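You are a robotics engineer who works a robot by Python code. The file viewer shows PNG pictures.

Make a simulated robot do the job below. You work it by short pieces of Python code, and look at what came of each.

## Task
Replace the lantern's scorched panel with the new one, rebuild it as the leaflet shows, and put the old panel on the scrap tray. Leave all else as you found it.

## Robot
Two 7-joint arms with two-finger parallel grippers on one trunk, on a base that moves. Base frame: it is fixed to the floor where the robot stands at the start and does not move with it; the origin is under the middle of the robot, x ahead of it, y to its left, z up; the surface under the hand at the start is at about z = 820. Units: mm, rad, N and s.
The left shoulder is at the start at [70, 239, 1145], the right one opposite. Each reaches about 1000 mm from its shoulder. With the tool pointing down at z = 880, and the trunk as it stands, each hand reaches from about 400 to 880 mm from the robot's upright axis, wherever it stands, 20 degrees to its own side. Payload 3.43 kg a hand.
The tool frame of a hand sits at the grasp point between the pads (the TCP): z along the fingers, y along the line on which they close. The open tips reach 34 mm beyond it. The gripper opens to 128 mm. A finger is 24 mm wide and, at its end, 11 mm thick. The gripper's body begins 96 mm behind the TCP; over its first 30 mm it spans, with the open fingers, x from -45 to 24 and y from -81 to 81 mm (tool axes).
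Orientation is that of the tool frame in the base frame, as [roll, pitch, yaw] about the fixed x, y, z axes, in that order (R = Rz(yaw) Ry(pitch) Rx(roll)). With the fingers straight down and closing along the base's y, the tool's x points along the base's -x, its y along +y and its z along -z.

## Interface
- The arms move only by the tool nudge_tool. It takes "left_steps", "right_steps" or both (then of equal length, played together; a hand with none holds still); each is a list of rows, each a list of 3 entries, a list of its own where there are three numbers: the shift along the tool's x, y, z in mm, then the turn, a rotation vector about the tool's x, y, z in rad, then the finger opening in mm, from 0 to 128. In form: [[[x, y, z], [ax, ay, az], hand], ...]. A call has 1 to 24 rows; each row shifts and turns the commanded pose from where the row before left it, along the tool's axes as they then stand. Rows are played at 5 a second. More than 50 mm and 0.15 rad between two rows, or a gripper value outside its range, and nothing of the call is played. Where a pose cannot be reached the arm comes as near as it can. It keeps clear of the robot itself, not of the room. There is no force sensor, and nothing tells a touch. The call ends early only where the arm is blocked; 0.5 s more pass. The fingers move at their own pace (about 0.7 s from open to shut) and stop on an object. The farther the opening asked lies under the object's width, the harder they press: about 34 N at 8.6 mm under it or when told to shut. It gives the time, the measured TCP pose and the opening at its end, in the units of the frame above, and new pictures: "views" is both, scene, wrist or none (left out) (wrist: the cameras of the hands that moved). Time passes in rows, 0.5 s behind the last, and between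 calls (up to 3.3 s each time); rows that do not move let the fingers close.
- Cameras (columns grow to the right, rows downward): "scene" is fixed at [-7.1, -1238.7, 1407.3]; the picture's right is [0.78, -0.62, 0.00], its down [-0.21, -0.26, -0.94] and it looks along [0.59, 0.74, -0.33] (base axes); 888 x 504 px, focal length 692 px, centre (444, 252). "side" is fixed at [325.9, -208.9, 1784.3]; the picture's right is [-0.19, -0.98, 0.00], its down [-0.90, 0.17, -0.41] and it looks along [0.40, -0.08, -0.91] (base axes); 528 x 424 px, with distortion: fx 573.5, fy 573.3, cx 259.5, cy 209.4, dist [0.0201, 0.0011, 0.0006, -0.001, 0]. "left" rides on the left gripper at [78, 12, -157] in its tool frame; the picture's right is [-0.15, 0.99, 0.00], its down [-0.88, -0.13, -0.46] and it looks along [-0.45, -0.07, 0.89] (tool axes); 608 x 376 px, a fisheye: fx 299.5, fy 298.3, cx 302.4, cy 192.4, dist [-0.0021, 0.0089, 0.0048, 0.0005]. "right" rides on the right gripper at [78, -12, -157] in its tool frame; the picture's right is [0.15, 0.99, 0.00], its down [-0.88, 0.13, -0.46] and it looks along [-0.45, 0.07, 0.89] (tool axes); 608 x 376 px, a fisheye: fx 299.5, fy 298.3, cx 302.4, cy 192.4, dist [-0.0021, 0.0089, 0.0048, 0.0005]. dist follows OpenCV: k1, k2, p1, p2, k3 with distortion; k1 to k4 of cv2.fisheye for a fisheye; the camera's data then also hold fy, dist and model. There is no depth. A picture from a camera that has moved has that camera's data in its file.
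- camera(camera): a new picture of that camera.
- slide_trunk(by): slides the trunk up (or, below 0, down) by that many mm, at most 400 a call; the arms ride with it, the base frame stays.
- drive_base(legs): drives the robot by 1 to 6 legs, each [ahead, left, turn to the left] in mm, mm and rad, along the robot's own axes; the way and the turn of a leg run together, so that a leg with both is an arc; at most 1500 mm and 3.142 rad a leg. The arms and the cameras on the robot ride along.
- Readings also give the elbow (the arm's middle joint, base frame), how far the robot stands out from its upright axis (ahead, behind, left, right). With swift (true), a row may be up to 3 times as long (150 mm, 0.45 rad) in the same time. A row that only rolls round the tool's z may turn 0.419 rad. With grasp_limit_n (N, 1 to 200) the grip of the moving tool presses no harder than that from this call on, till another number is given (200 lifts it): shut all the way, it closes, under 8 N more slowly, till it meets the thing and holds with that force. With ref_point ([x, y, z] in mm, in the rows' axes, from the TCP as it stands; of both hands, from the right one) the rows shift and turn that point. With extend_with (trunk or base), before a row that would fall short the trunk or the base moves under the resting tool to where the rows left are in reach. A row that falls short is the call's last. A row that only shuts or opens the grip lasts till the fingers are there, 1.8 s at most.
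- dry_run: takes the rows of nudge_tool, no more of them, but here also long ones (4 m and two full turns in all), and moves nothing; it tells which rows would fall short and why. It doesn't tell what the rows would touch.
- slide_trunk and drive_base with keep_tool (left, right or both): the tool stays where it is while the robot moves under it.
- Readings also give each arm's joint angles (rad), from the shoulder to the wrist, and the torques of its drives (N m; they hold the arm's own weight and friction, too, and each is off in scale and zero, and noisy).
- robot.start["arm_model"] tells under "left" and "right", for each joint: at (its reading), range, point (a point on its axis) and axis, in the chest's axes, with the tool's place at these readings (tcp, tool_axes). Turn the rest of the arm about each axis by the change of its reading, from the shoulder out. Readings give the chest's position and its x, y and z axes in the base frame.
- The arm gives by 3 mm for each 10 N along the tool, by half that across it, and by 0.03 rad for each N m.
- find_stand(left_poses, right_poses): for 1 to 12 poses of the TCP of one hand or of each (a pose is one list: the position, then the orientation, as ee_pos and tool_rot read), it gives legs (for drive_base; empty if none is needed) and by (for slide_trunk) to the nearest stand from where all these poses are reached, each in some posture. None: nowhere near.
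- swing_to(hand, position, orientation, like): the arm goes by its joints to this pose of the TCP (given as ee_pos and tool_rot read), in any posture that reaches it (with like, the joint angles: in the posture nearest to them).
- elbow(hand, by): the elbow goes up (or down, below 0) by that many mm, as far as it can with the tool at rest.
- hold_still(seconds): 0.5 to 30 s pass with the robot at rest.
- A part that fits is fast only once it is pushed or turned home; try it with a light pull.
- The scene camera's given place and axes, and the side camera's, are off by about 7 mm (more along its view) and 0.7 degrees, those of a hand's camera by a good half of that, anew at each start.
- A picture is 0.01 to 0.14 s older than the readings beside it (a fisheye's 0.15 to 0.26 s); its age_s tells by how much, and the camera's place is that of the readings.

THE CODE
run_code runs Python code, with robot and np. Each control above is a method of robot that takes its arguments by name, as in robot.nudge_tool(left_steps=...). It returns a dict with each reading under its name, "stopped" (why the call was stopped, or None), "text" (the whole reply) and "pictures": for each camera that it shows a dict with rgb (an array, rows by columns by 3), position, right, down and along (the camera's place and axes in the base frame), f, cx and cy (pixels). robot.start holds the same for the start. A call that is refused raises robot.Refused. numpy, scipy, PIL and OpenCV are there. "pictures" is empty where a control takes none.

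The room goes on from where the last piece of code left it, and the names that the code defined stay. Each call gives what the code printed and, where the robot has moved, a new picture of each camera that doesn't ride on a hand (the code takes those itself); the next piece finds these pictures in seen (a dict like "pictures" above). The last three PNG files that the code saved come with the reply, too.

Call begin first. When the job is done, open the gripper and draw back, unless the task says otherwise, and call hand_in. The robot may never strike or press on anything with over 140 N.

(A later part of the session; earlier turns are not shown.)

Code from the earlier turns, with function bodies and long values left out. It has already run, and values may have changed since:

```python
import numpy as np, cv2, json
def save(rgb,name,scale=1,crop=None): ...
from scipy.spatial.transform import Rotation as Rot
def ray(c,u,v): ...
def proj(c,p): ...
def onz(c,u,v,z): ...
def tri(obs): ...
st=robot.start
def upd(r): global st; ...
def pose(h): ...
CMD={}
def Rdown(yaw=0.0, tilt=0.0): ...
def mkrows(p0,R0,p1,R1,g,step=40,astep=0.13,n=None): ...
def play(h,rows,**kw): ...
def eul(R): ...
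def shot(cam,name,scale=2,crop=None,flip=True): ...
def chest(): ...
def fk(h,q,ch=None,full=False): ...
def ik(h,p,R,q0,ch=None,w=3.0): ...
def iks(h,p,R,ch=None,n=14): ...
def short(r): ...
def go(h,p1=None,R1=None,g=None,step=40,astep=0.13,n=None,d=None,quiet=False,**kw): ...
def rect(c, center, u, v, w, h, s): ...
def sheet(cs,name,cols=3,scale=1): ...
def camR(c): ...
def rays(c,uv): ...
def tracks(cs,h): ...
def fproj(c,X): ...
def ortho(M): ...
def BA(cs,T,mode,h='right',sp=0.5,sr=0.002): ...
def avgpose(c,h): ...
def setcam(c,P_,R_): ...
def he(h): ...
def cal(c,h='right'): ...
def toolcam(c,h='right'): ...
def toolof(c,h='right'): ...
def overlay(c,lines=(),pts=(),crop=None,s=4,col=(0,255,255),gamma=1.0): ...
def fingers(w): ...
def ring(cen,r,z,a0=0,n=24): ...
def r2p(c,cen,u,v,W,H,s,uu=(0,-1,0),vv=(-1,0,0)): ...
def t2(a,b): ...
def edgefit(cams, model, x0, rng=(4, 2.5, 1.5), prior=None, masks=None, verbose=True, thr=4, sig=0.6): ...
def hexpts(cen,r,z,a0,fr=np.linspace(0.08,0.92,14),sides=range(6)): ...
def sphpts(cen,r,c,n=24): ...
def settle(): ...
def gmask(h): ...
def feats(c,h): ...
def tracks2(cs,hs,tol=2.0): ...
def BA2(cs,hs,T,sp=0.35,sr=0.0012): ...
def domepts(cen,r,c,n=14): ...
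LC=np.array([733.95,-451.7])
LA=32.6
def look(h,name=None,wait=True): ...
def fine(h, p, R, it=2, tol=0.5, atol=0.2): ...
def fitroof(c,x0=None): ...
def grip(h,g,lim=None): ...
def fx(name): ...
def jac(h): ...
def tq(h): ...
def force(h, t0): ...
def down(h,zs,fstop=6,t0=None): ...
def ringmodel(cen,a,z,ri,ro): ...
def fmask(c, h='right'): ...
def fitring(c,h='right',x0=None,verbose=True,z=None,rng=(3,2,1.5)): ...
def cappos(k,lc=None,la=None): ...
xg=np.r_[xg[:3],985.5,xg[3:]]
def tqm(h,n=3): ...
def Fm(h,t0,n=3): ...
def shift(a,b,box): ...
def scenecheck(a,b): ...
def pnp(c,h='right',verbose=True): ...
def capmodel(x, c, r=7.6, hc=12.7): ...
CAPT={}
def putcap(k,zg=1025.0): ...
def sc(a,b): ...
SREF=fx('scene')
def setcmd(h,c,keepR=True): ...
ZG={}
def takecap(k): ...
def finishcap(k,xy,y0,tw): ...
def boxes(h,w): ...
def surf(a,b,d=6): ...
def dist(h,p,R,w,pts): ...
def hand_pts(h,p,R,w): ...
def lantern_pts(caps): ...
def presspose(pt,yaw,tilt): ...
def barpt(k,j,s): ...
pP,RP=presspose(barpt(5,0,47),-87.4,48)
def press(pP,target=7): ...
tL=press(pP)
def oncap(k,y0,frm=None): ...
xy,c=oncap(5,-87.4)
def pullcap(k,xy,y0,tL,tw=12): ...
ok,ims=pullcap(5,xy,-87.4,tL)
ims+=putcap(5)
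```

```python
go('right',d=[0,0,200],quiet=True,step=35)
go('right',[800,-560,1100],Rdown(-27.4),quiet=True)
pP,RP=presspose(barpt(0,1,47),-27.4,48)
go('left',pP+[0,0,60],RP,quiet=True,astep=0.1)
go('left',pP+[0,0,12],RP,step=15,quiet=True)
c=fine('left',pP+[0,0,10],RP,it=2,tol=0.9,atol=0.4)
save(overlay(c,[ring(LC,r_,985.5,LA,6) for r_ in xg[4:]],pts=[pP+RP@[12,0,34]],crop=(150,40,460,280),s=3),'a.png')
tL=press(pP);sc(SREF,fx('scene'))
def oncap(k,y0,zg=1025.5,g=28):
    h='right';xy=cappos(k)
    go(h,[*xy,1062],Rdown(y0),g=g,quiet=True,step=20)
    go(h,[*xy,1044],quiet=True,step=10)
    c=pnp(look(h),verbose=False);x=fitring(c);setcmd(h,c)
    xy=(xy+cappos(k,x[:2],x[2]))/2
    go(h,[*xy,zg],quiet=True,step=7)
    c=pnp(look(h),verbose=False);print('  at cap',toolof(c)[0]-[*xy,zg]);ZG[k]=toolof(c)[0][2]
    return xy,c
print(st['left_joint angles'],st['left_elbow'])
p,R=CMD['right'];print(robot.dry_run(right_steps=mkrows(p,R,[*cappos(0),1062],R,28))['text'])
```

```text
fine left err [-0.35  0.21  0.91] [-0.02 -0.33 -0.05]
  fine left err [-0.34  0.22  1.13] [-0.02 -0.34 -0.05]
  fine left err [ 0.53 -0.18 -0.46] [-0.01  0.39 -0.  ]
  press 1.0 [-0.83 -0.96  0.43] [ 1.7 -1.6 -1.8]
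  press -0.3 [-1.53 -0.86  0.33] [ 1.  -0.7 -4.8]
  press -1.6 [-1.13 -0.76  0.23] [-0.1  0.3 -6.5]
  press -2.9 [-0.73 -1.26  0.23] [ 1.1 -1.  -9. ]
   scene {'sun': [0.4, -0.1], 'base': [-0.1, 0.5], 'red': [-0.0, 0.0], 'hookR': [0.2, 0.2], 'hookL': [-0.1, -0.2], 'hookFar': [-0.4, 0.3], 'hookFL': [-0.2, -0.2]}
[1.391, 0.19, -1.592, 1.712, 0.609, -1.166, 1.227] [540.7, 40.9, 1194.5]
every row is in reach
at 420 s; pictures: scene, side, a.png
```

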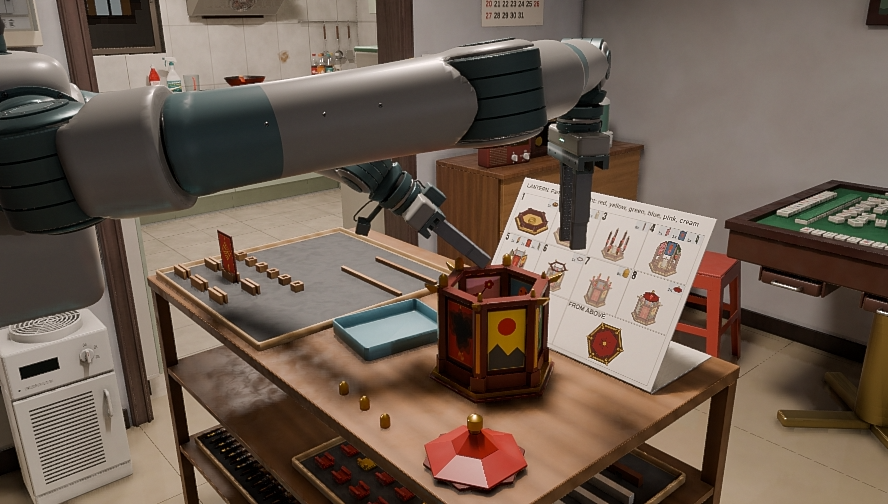

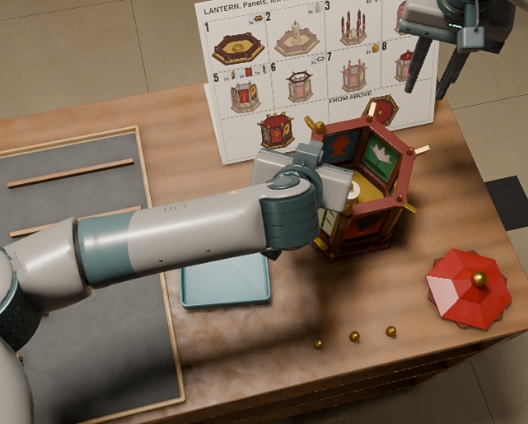

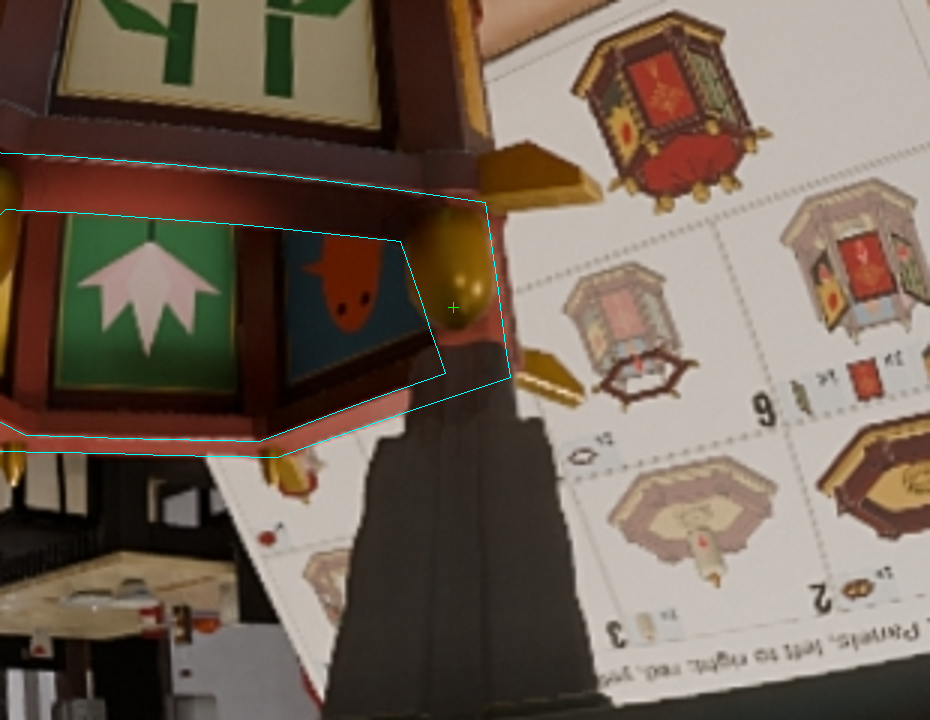

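```python
def pathclear(h,pts,w):
    o='left' if h=='right' else 'right';po,Ro=pose(o);wo=st[o+'_gripper_width'];d=[]
    for (p0,R0),(p1,R1) in zip(pts[:-1],pts[1:]):
        rv=Rot.from_matrix(R0.T@R1).as_rotvec()
        for f in np.linspace(0,1,9):
            d.append(dist(o,po,Ro,wo,hand_pts(h,np.array(p0)*(1-f)+np.array(p1)*f,R0@Rot.from_rotvec(rv*f).as_matrix(),w)[::2]).min())
    return round(min(d),1)
R_=Rdown(-27.4)
d_=pathclear('right',[CMD['right'],([*cappos(0),1062],R_),([*cappos(0),1025],R_)],28);print(d_);assert d_>12
def pullcap(k,xy,y0,tL,tw=10):
    h='right';grip(h,0,25);c1=look(h);t0=tqm(h,2);z1=toolof(pnp(c1,verbose=False))[0][2];ZG[k]=z1
    if not 13<st['right_gripper_width']<17: raise RuntimeError('grip')
    z=CMD[h][0][2];ok=False;FL0=Fm('left',tL,2)
    for dz in(3,6,8.5):
        go(h,[*xy,z+dz-1.4],Rdown(y0+tw),n=4,quiet=True);go(h,[*xy,z+dz],Rdown(y0),n=4,quiet=True);c2=look(h)
        F=Fm(h,t0,2);FL=Fm('left',tL,2);rise=toolof(c2)[0][2]-z1
        print('  dz',dz,'cap',shift(c1,c2,(303,152,318,176)),'F',F,'FL',FL,'rise',rise.round(1))
        if rise>4 and F[2]<3 and abs(FL[2]-FL0[2])<2.5: ok=True;break
    ims=[overlay(x,crop=(250,90,370,210),s=4) for x in(c1,c2)];sc(SREF,fx('scene'))
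    if ok:
        go(h,[*xy,z+14],Rdown(y0+tw),n=6,quiet=True);go(h,[*xy,1055],Rdown(y0),n=6,quiet=True)
        sc(SREF,fx('scene'));ims.append(overlay(look(h),crop=(250,90,370,210),s=4))
    return ok,ims
xy,c=oncap(0,-27.4);print(Fm('left',tL))
ok,ims=pullcap(0,xy,-27.4,tL,tw=10);print(ok);sheet(ims,'a.png')
```

```text
19.0
fit [ 734.47 -451.53   32.93] n 85 med 0.27 sd [0.12 0.12 0.31]
  at cap [-0.1  -0.11  1.  ]
[ 0.5 -0.7 -9.5]
grip right 14.7 [ 804.7 -406.4 1025.4]
  dz 3 cap [-0.47  0.59  0.77] F [-0.9 -0.2 -0.5] FL [-0.1 -0.5 -9.7] rise 4.3
   scene {'sun': [0.4, -0.1], 'base': [-0.2, 0.0], 'red': [-0.1, -0.0], 'hookR': [0.1, 0.0], 'hookL': [-0.2, -0.1], 'hookFar': [-0.3, 0.1], 'hookFL': [-0.3, -0.2]}
   scene {'sun': [0.4, -0.1], 'base': [-0.1, 0.0], 'red': [-0.1, -0.0], 'hookR': [0.0, 0.0], 'hookL': [-0.2, -0.1], 'hookFar': [-0.2, 0.0], 'hookFL': [-0.3, -0.2]}
True
at 441 s; pictures: scene, side, a.png
```

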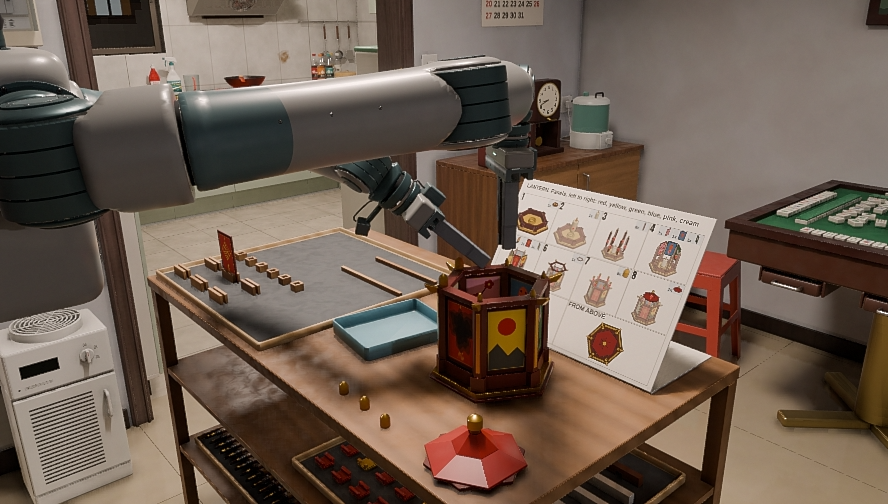

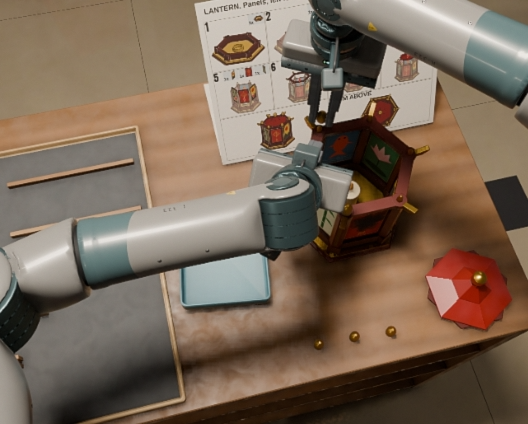

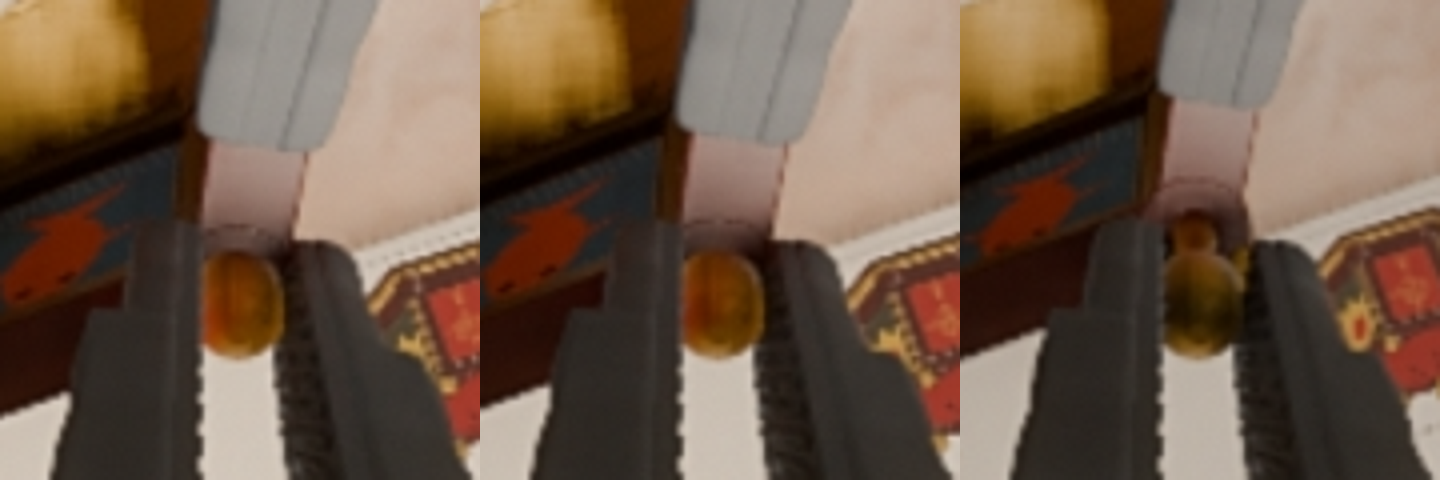

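```python
go('right',[800,-540,1075],quiet=True,step=20)
go('left',pP+[0,0,8],quiet=True,step=3);go('left',pP+[-20,10,60],quiet=True,step=15)
LW=(np.array([700,-200,1100.]),Rdown(-57.4,64))
go('left',*LW,quiet=True)
go('right',[600,-540,1075],Rdown(-10),quiet=True)
ims=putcap(0);sheet(ims,'a.png',3);sc(SREF,fx('scene'))
for k,j,caps in((2,1,{1,2}),(1,2,{1})):
  for s_ in(48,51,54):
    for tl in(62,66):
      p,R=presspose(barpt(k,j,s_),-57.4,tl)
      print(k,s_,tl,dist('left',p,R,0,lantern_pts(caps)).min().round(0),[(yr,min(dist('left',p,R,0,hand_pts('right',np.r_[cappos(k),1025+dz],Rdown(yr),28)).min() for dz in(0,30)).round(0)) for yr in(-160,-147,-135,-120,10,20,32)])
```

```text
z 860.0 860.1 [-0.1 -0.2  0.3]
  z 858.75 858.7 [-0.5  0.2  0.1]
  z 857.5 857.2 [-0.2  0.3 -0.2]
  z 856.25 857.1 [-1.2  0.6 -3.2]
grip right 33.8 [ 547.4 -318.   855.8]
  cap moved at release (px) [-0.75  2.44  0.8 ]
fit [ 548.49 -320.42] n 28 med 0.21 sd [0.18 0.15]
   scene {'sun': [0.4, -0.1], 'base': [-0.0, 0.1], 'red': [-0.2, -0.1], 'hookR': [0.2, 0.2], 'hookL': [-0.1, -0.0], 'hookFar': [-0.5, 0.4], 'hookFL': [0.0, 0.1]}
2 48 62 16.0 [(-160, np.float64(7.0)), (-147, np.float64(14.0)), (-135, np.float64(17.0)), (-120, np.float64(15.0)), (10, np.float64(2.0)), (20, np.float64(7.0)), (32, np.float64(14.0))]
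2 48 66 16.0 [(-160, np.float64(7.0)), (-147, np.float64(14.0)), (-135, np.float64(17.0)), (-120, np.float64(16.0)), (10, np.float64(2.0)), (20, np.float64(7.0)), (32, np.float64(14.0))]
2 51 62 14.0 [(-160, np.float64(10.0)), (-147, np.float64(17.0)), (-135, np.float64(20.0)), (-120, np.float64(18.0)), (10, np.float64(5.0)), (20, np.float64(10.0)), (32, np.float64(17.0))]
2 51 66 15.0 [(-160, np.float64(10.0)), (-147, np.float64(17.0)), (-135, np.float64(20.0)), (-120, np.float64(19.0)), (10, np.float64(5.0)), (20, np.float64(10.0)), (32, np.float64(17.0))]
2 54 62 12.0 [(-160, np.float64(13.0)), (-147, np.float64(20.0)), (-135, np.float64(22.0)), (-120, np.float64(21.0)), (10, np.float64(8.0)), (20, np.float64(13.0)), (32, np.float64(20.0))]
2 54 66 13.0 [(-160, np.float64(13.0)), (-147, np.float64(20.0)), (-135, np.float64(23.0)), (-120, np.float64(21.0)), (10, np.float64(8.0)), (20, np.float64(13.0)), (32, np.float64(20.0))]
1 48 62 20.0 [(-160, np.float64(17.0)), (-147, np.float64(14.0)), (-135, np.float64(7.0)), (-120, np.float64(0.0)), (10, np.float64(17.0)), (20, np.float64(17.0)), (32, np.float64(14.0))]
1 48 66 21.0 [(-160, np.float64(17.0)), (-147, np.float64(14.0)), (-135, np.float64(7.0)), (-120, np.float64(0.0)), (10, np.float64(18.0)), (20, np.float64(17.0)), (32, np.float64(14.0))]
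1 51 62 18.0 [(-160, np.float64(20.0)), (-147, np.float64(17.0)), (-135, np.float64(10.0)), (-120, np.float64(2.0)), (10, np.float64(20.0)), (20, np.float64(20.0)), (32, np.float64(17.0))]
1 51 66 19.0 [(-160, np.float64(20.0)), (-147, np.float64(17.0)), (-135, np.float64(10.0)), (-120, np.float64(2.0)), (10, np.float64(21.0)), (20, np.float64(20.0)), (32, np.float64(17.0))]
1 54 62 17.0 [(-160, np.float64(20.0)), (-147, np.float64(20.0)), (-135, np.float64(13.0)), (-120, np.float64(5.0)), (10, np.float64(22.0)), (20, np.float64(22.0)), (32, np.float64(20.0))]
1 54 66 17.0 [(-160, np.float64(23.0)), (-147, np.float64(20.0)), (-135, np.float64(13.0)), (-120, np.float64(5.0)), (10, np.float64(23.0)), (20, np.float64(23.0)), (32, np.float64(20.0))]
at 466 s; pictures: scene, side, a.png
```

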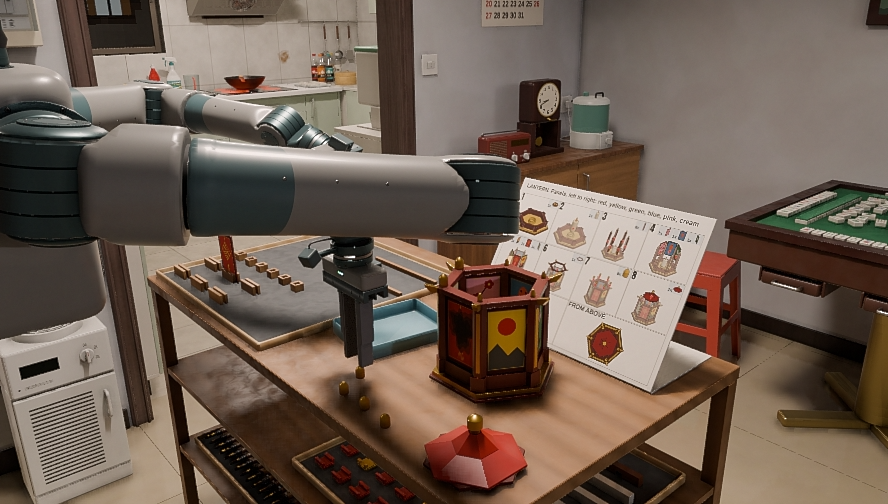

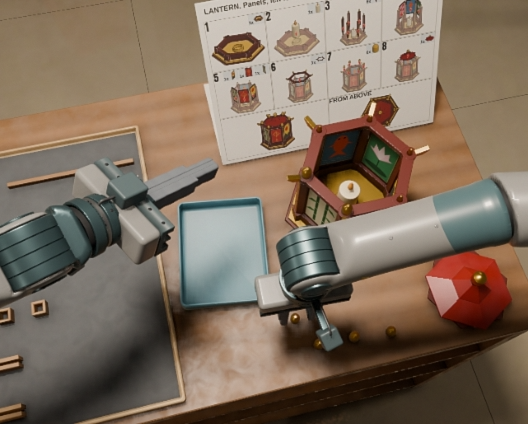

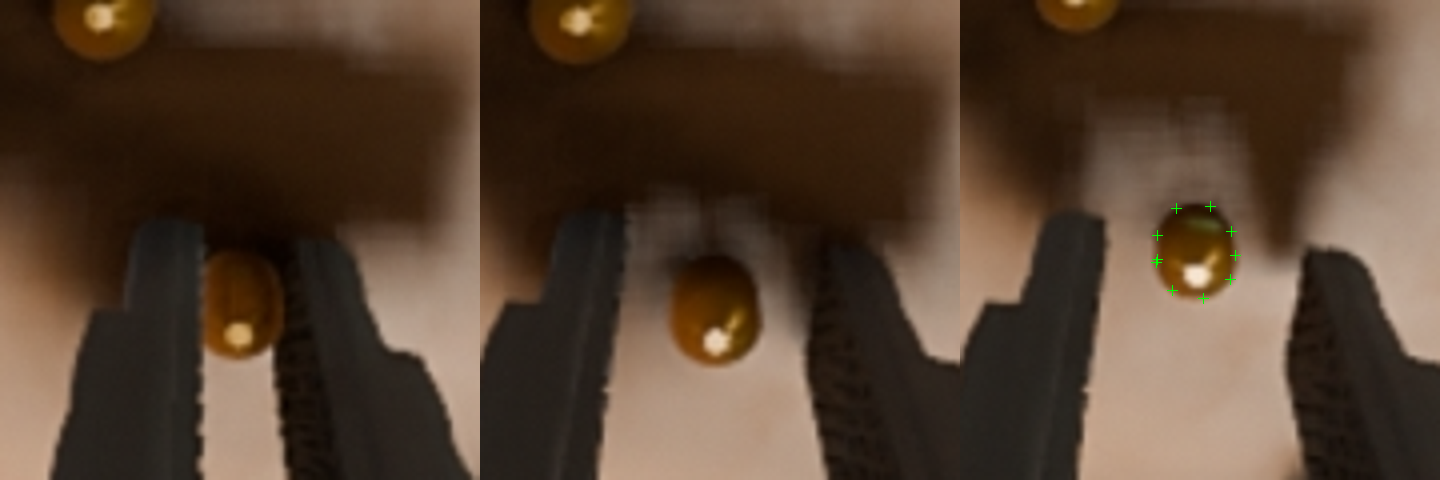

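```python
go('right',d=[0,0,200],quiet=True,step=35)
go('right',[700,-560,1100],Rdown(-135),quiet=True)
pP,RP=presspose(barpt(2,1,50),-57.4,64)
go('left',pP+[0,0,45],RP,quiet=True,step=30)
go('left',pP+[0,0,12],RP,step=15,quiet=True)
c=fine('left',pP+[0,0,10],RP,it=2,tol=0.9,atol=0.4)
save(overlay(c,[ring(LC,r_,985.5,LA,6) for r_ in xg[4:]],pts=[pP+RP@[12,0,34]],crop=(120,40,490,280),s=3),'b.png')
tL=press(pP,8);sc(SREF,fx('scene'))
R_=Rdown(-135)
d_=pathclear('right',[CMD['right'],([*cappos(2),1062],R_),([*cappos(2),1025],R_)],28);print(d_);assert d_>12
xy,c=oncap(2,-135,1026.3,26);print(Fm('left',tL))
ok,ims=pullcap(2,xy,-135,tL,tw=10);print(ok);sheet(ims,'a.png')
```

```text
fine left err [-0.42 -0.53  1.8 ] [-0.16  0.45  0.19]
  fine left err [1.27 1.12 0.86] [ 0.29  0.11 -0.32]
  fine left err [-1.42 -1.34 -0.34] [ 0.02 -0.25  0.19]
  press 1.0 [-0.92 -1.05  0.71] [ 1.3 -1.8 -3.6]
  press -0.3 [-0.02 -0.85  0.41] [ 2.1 -2.6 -5.1]
  press -1.6 [-0.42 -0.65  0.31] [ 0.  -0.1 -6.1]
  press -2.9 [-0.42 -1.65 -0.69] [  2.9  -2.8 -10.4]
   scene {'sun': [0.4, -0.1], 'base': [0.0, 0.0], 'red': [-0.1, -0.1], 'hookR': [0.1, 0.2], 'hookL': [-0.1, 0.0], 'hookFar': [-0.5, 0.3], 'hookFL': [0.8, 7.5]}
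18.0
fit [ 733.81 -451.97   32.53] n 108 med 0.25 sd [0.11 0.11 0.25]
  at cap [-0.28 -0.12  0.45]
[ 1.4 -1.3 -9.8]
grip right 14.5 [ 658.  -411.9 1026.5]
  dz 3 cap [0.02 0.   0.97] F [-1.6 -0.3  2.5] FL [  1.9  -1.1 -10.2] rise 1.0
  dz 6 cap [0.07 0.08 0.92] F [-2.  -0.1  2.3] FL [ 1.2 -1.4 -9.7] rise 6.8
   scene {'sun': [0.4, -0.1], 'base': [-0.5, -0.0], 'red': [-0.2, -0.0], 'hookR': [-0.0, 0.3], 'hookL': [-0.3, -0.1], 'hookFar': [-0.6, 0.4], 'hookFL': None}
   scene {'sun': [0.4, -0.1], 'base': [-0.4, -0.0], 'red': [-0.2, -0.1], 'hookR': [0.1, 0.3], 'hookL': [-0.2, -0.0], 'hookFar': [-0.5, 0.4], 'hookFL': None}
True
at 513 s; pictures: scene, side, b.png, a.png
```

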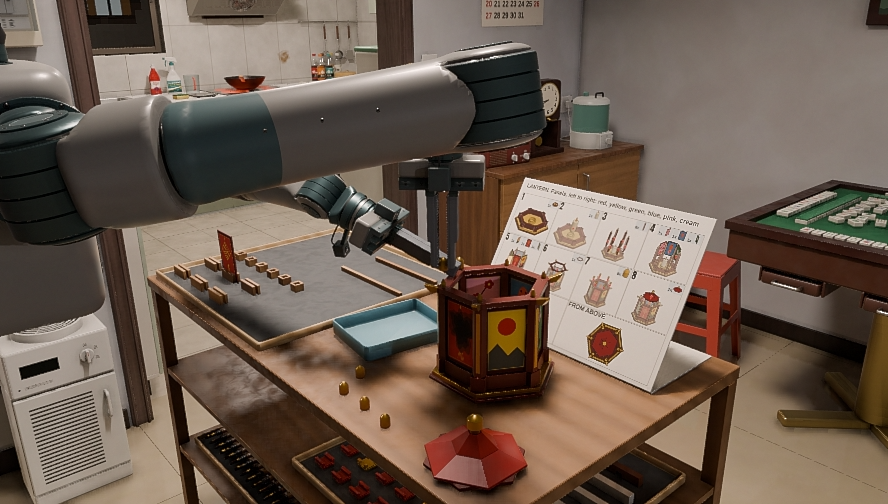

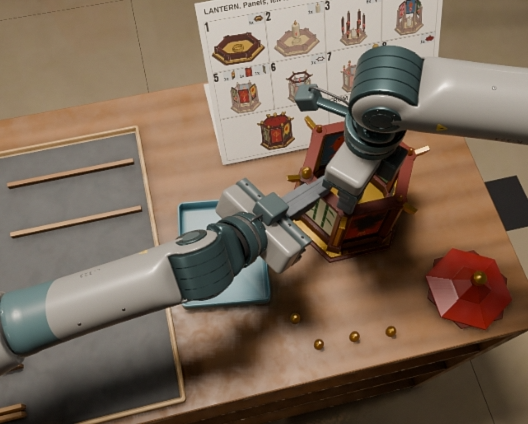

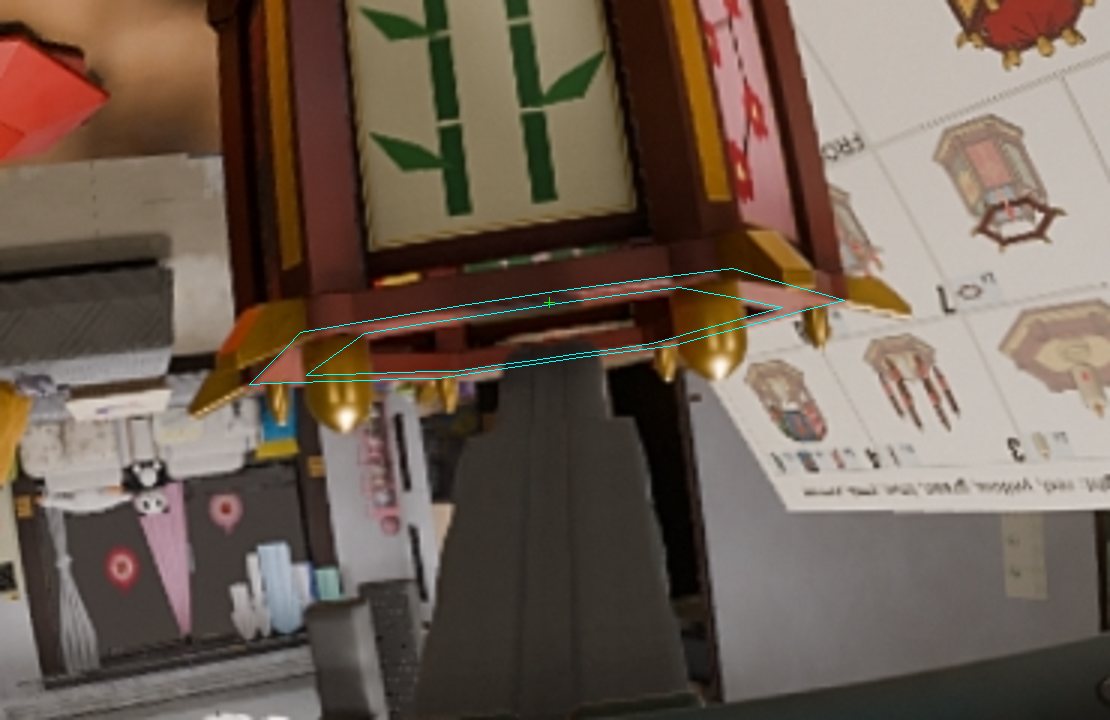

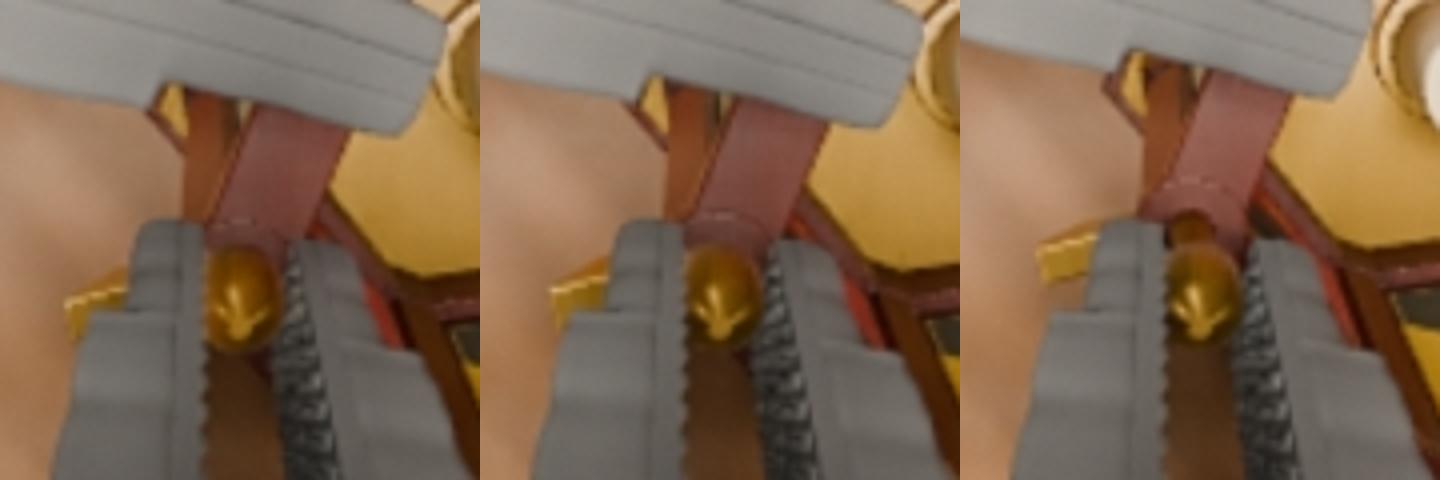

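```python
go('right',[660,-540,1075],quiet=True,step=20)
go('left',pP+[0,0,8],quiet=True,step=3);go('left',pP+[-10,15,50],quiet=True,step=15)
go('left',*LW,quiet=True)
go('right',[600,-540,1075],Rdown(-10),quiet=True)
ims0=putcap(2)
go('right',d=[0,0,200],quiet=True,step=35)
go('right',[790,-520,1100],Rdown(-163),quiet=True)
pP,RP=presspose(barpt(1,2,52),-57.4,64)
go('left',pP+[0,0,45],RP,quiet=True,step=30)
go('left',pP+[0,0,12],RP,step=15,quiet=True)
c=fine('left',pP+[0,0,10],RP,it=1,tol=0.9,atol=0.4)
tL=press(pP,8);sc(SREF,fx('scene'))
R_=Rdown(-163)
W1=([*(cappos(1)+[40,-5]),1070],R_)
d_=pathclear('right',[CMD['right'],W1,([*cappos(1),1062],R_),([*cappos(1),1025],R_)],28);print(d_);assert d_>12
go('right',*W1,quiet=True,step=25)
xy,c=oncap(1,-163,1026.3,26);print(Fm('left',tL))
ok,ims=pullcap(1,xy,-163,tL,tw=10);print(ok);sheet(ims0+ims,'a.png')
```

```text
z 860.0 859.7 [-0.3 -1.2  0.2]
  z 858.75 859.7 [-1.3 -0.7 -2.2]
  z 857.5 859.7 [ 0.4  1.4 -5. ]
grip right 34.3 [ 548.5 -439.   857.4]
  cap moved at release (px) [0.09 1.22 0.86]
fit [ 548.53 -439.59] n 27 med 0.17 sd [0.19 0.13]
  fine left err [0.13 1.01 0.77] [-0.03 -0.2   0.22]
  fine left err [-0.92 -1.74  0.87] [-0.04 -0.19  0.26]
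  press 1.0 [ 0.67 -2.57  1.71] [-0.8  0.6 -0.1]
  press -0.3 [-1.23 -2.27 -0.29] [-1.   1.7 -2.5]
  press -1.6 [-0.73 -1.97  1.11] [-0.   0.8 -5.2]
  press -2.9 [-1.33 -2.07  1.01] [-0.7  1.8 -6. ]
  press -4.2 [-0.83 -2.17  0.81] [-0.2  0.6 -8.3]
   scene {'sun': [0.4, -0.1], 'base': [0.0, -0.0], 'red': [-0.2, -0.1], 'hookR': [0.0, 0.2], 'hookL': [-0.2, 0.0], 'hookFar': [-0.5, 0.4], 'hookFL': None}
23.9
fit [ 734.24 -451.92   32.55] n 93 med 0.31 sd [0.13 0.12 0.29]
  at cap [-0.75 -0.59 -0.31]
[-0.4  1.  -7.3]
grip right 14.8 [ 728.5 -367.2 1026.2]
  dz 3 cap [-0.07  0.2   0.94] F [-0.6 -1.3 -0.4] FL [-0.4  0.7 -7.9] rise 3.0
  dz 6 cap [-0.1   0.13  0.91] F [-0.5 -1.1 -0.5] FL [-1.   1.6 -7.7] rise 6.6
   scene {'sun': [0.4, -0.1], 'base': [-0.1, -0.0], 'red': [-0.2, -0.0], 'hookR': [0.1, 0.1], 'hookL': [-0.2, 0.0], 'hookFar': [-0.5, 0.4], 'hookFL': None}
   scene {'sun': [0.4, -0.1], 'base': [-0.1, -0.0], 'red': [-0.2, -0.0], 'hookR': [0.1, 0.1], 'hookL': [-0.1, 0.0], 'hookFar': [-0.5, 0.4], 'hookFL': None}
True
at 586 s; pictures: scene, side, a.png
```

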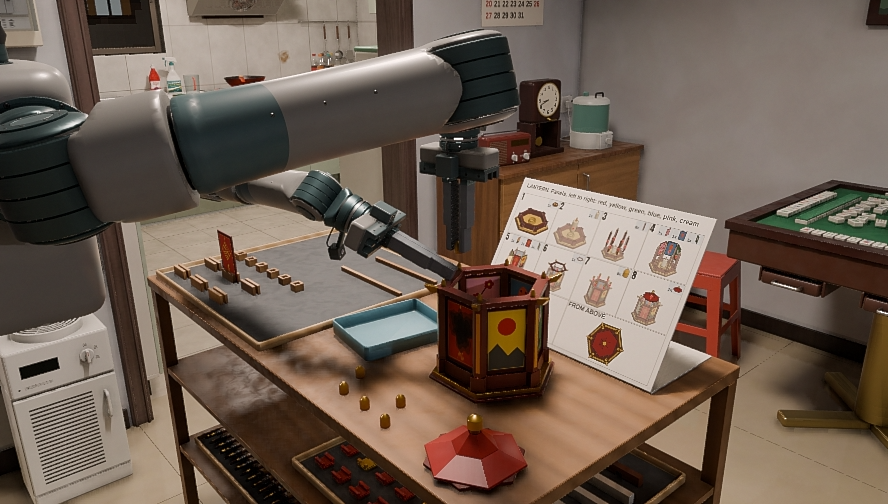

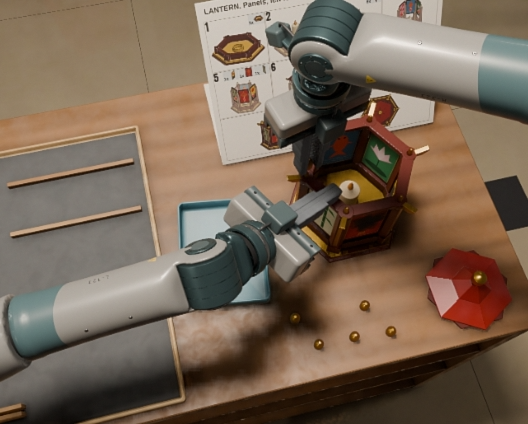

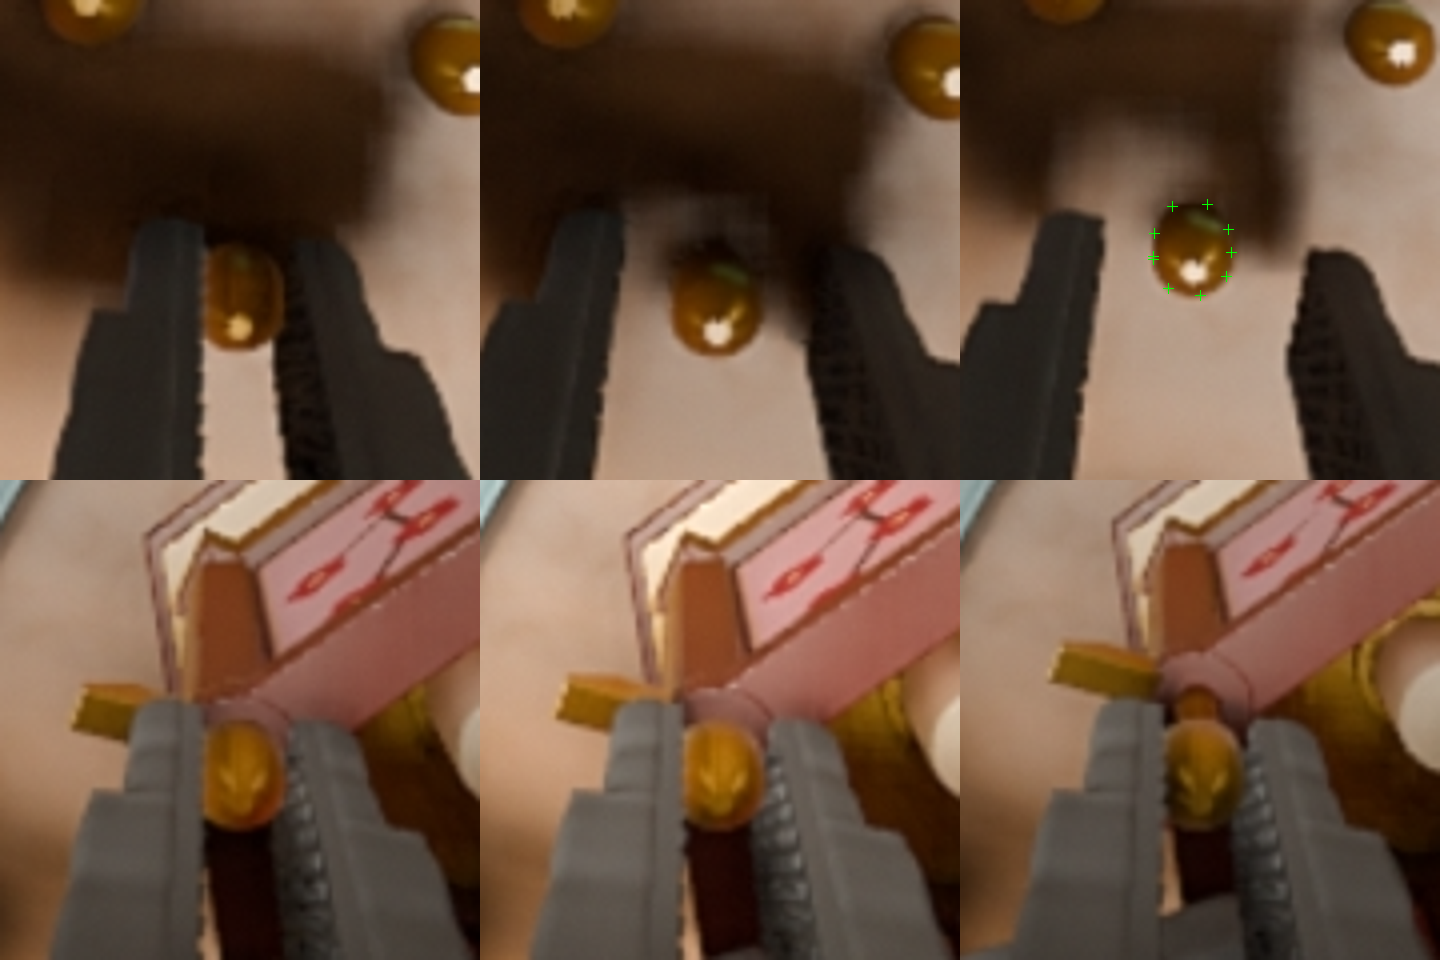

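```python
go('right',*W1,quiet=True,step=20);go('right',[790,-520,1090],quiet=True)
go('left',pP+[0,0,8],quiet=True,step=3);go('left',pP+[-10,15,50],quiet=True,step=15)
go('left',*LW,quiet=True)
go('right',[600,-540,1075],Rdown(-10),quiet=True)
ims0=putcap(1)
go('right',d=[0,0,200],quiet=True,step=35)
V2=[]
for y in(0,-60,-120,-180):
    a=np.radians(y);go('right',[LC[0]+15*np.cos(a),LC[1]+15*np.sin(a),1075],Rdown(y),g=110,grasp_limit_n=200,quiet=True);V2.append(pnp(look('right')));fitring(V2[-1])
save(rect(V2[1],[LC[0],LC[1],986],[0,-1,0],[-1,0,0],250,250,5),'b.png')
go('right',[800,-620,1120],Rdown(-120),quiet=True)
go('left',[690,-385,1040],Rdown(-57.4,64),g=100,quiet=True)
cL=look('left');save(np.ascontiguousarray(overlay(cL,crop=(130,20,480,220),s=4.5,gamma=0.6)[::-1,::-1]),'a.png')
print(CAPT)
```

```text
z 860.0 859.4 [-0.2  0.2 -0.7]
  z 858.75 859.3 [-1.1  0.1 -2. ]
  z 857.5 859.3 [ 0.5 -1.2 -5.5]
grip right 33.5 [ 546.1 -378.6  857.7]
  cap moved at release (px) [0.17 0.83 0.82]
fit [ 545.55 -379.34] n 28 med 0.19 sd [0.21 0.14]
pnp n 53 med 0.35 corr [-0.2   0.3   0.12  0.39 -0.87  1.84] sd [0.24 0.2  0.3 ] tool [ 748.86 -450.94 1073.62]
fit [ 733.91 -451.55   32.95] n 126 med 0.24 sd [0.1  0.1  0.24]
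pnp n 221 med 0.24 corr [ 0.12 -1.12 -0.28 -0.08  0.42 -0.67] sd [0.22 0.21 0.22] tool [ 741.09 -464.65 1073.65]
fit [ 733.82 -451.66   32.74] n 118 med 0.27 sd [0.09 0.1  0.25]
pnp n 199 med 0.29 corr [-0.36  0.06 -0.18 -0.12  0.59 -0.73] sd [0.15 0.15 0.2 ] tool [ 725.79 -463.88 1073.66]
fit [ 734.09 -451.34   32.65] n 123 med 0.32 sd [0.1  0.12 0.28]
pnp n 8 med 1.11 corr [ 0.33 -0.02 -0.08 -0.18 -0.34  0.05] sd [0.39 0.47 0.43] tool [ 717.04 -451.18 1074.51]
fit [ 733.57 -452.27   32.86] n 114 med 0.37 sd [0.12 0.15 0.34]
{3: array([ 497.49, -470.87]), 4: array([ 499.81, -408.47]), 5: array([ 499.56, -348.31]), 0: array([ 548.49, -320.42]), 2: array([ 548.53, -439.59]), 1: array([ 545.55, -379.34])}
at 633 s; pictures: scene, side, b.png, a.png
```

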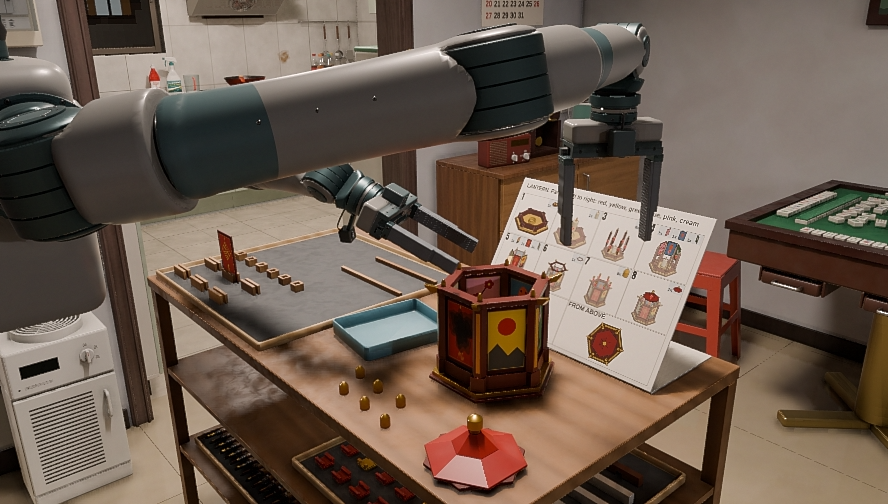

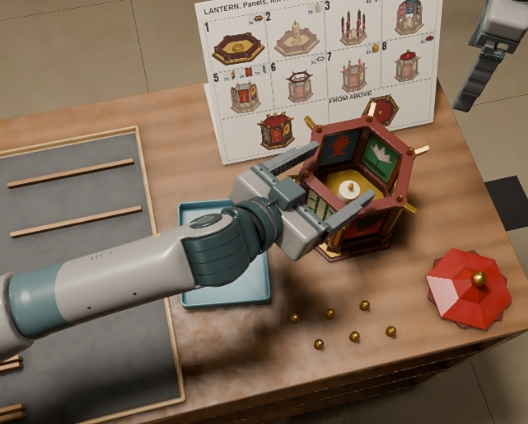

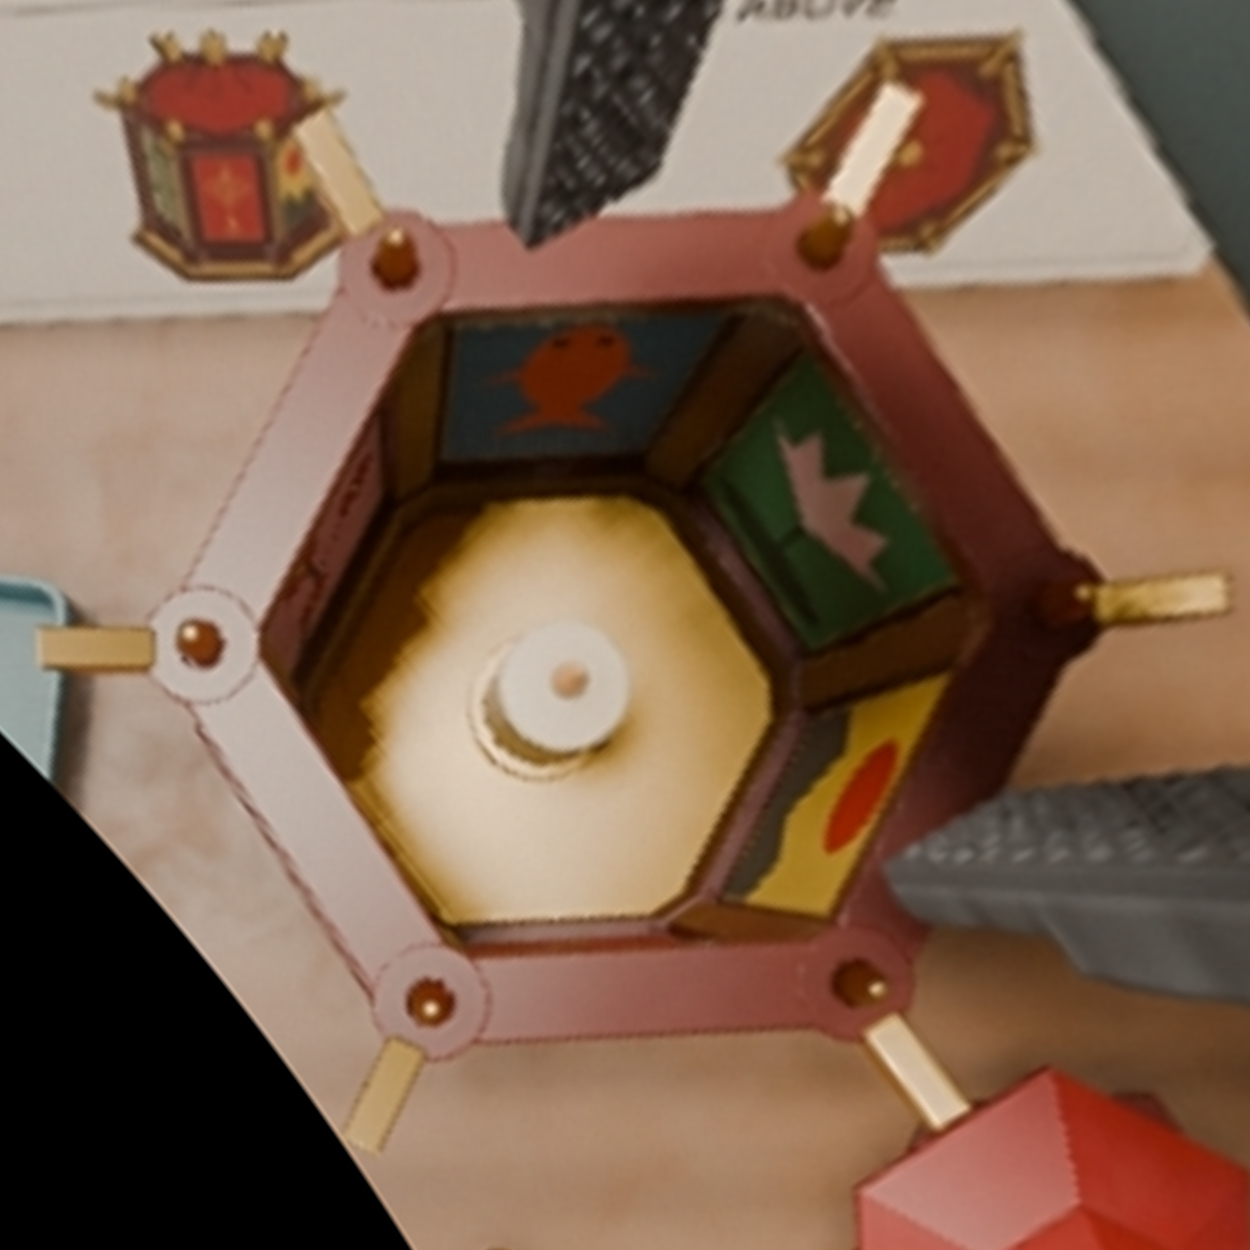

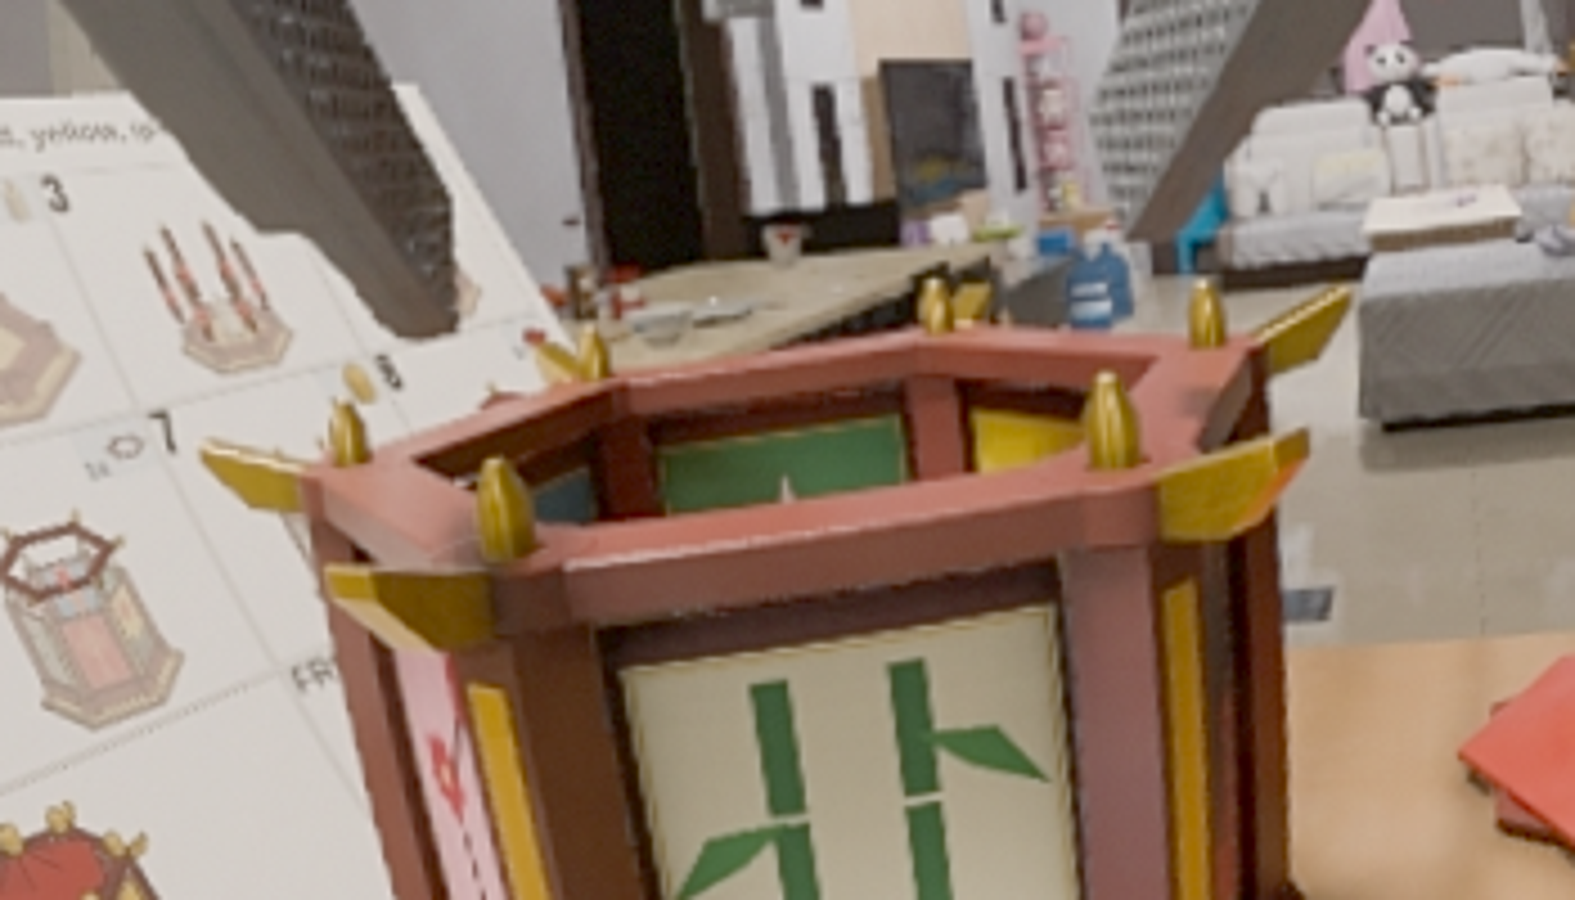

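```python
go('left',[680,-200,1120],Rdown(-57.4,64),quiet=True)
go('left',[600,40,1220],Rdown(-40,30),quiet=True)
pp=np.array([560,100,1220.]);Rp=Rdown(60,0)
q,e,m=ik('left',pp,Rp,[2.0,1.0,-1.6,1.9,-1.1,1.8,-1.1]);print(q,e,m)
r=upd(robot.swing_to(hand='left',position=pp.tolist(),orientation=eul(Rp),like=q.tolist()));CMD.pop('left');print(st['left_joint angles'])
CMD['left']=pose('left')
VM=[]
for p,y in(([800,20,1020],0),([820,20,1020],90),([545,190,1010],90),([545,200,1010],0),([560,230,1010],180),([550,290,1030],270)):
    go('left',p,Rdown(y),g=128,quiet=True);VM.append(look('left'))
    if y==180: go('left',R1=Rdown(225),quiet=True)
go('left',[560,230,1100],Rdown(180),quiet=True);go('left',[560,150,1150],Rdown(90),quiet=True)
save(np.hstack([rect(c,[835,25,830],[0,-1,0],[-1,0,0],280,200,3) for c in VM[:2]]),'a.png')
save(np.vstack([np.hstack([rect(c,[520,230,842],[0,-1,0],[-1,0,0],220,160,4) for c in VM[i:i+2]]) for i in(2,4)]),'b.png')
```

```text
[ 2.18  1.03 -1.82  1.94 -1.19  1.71 -1.19] 0.018307224928380758 0.29449828769513564
[2.129, 1.044, -1.752, 1.955, -1.201, 1.747, -1.178]
at 673 s; pictures: scene, side, a.png, b.png
```

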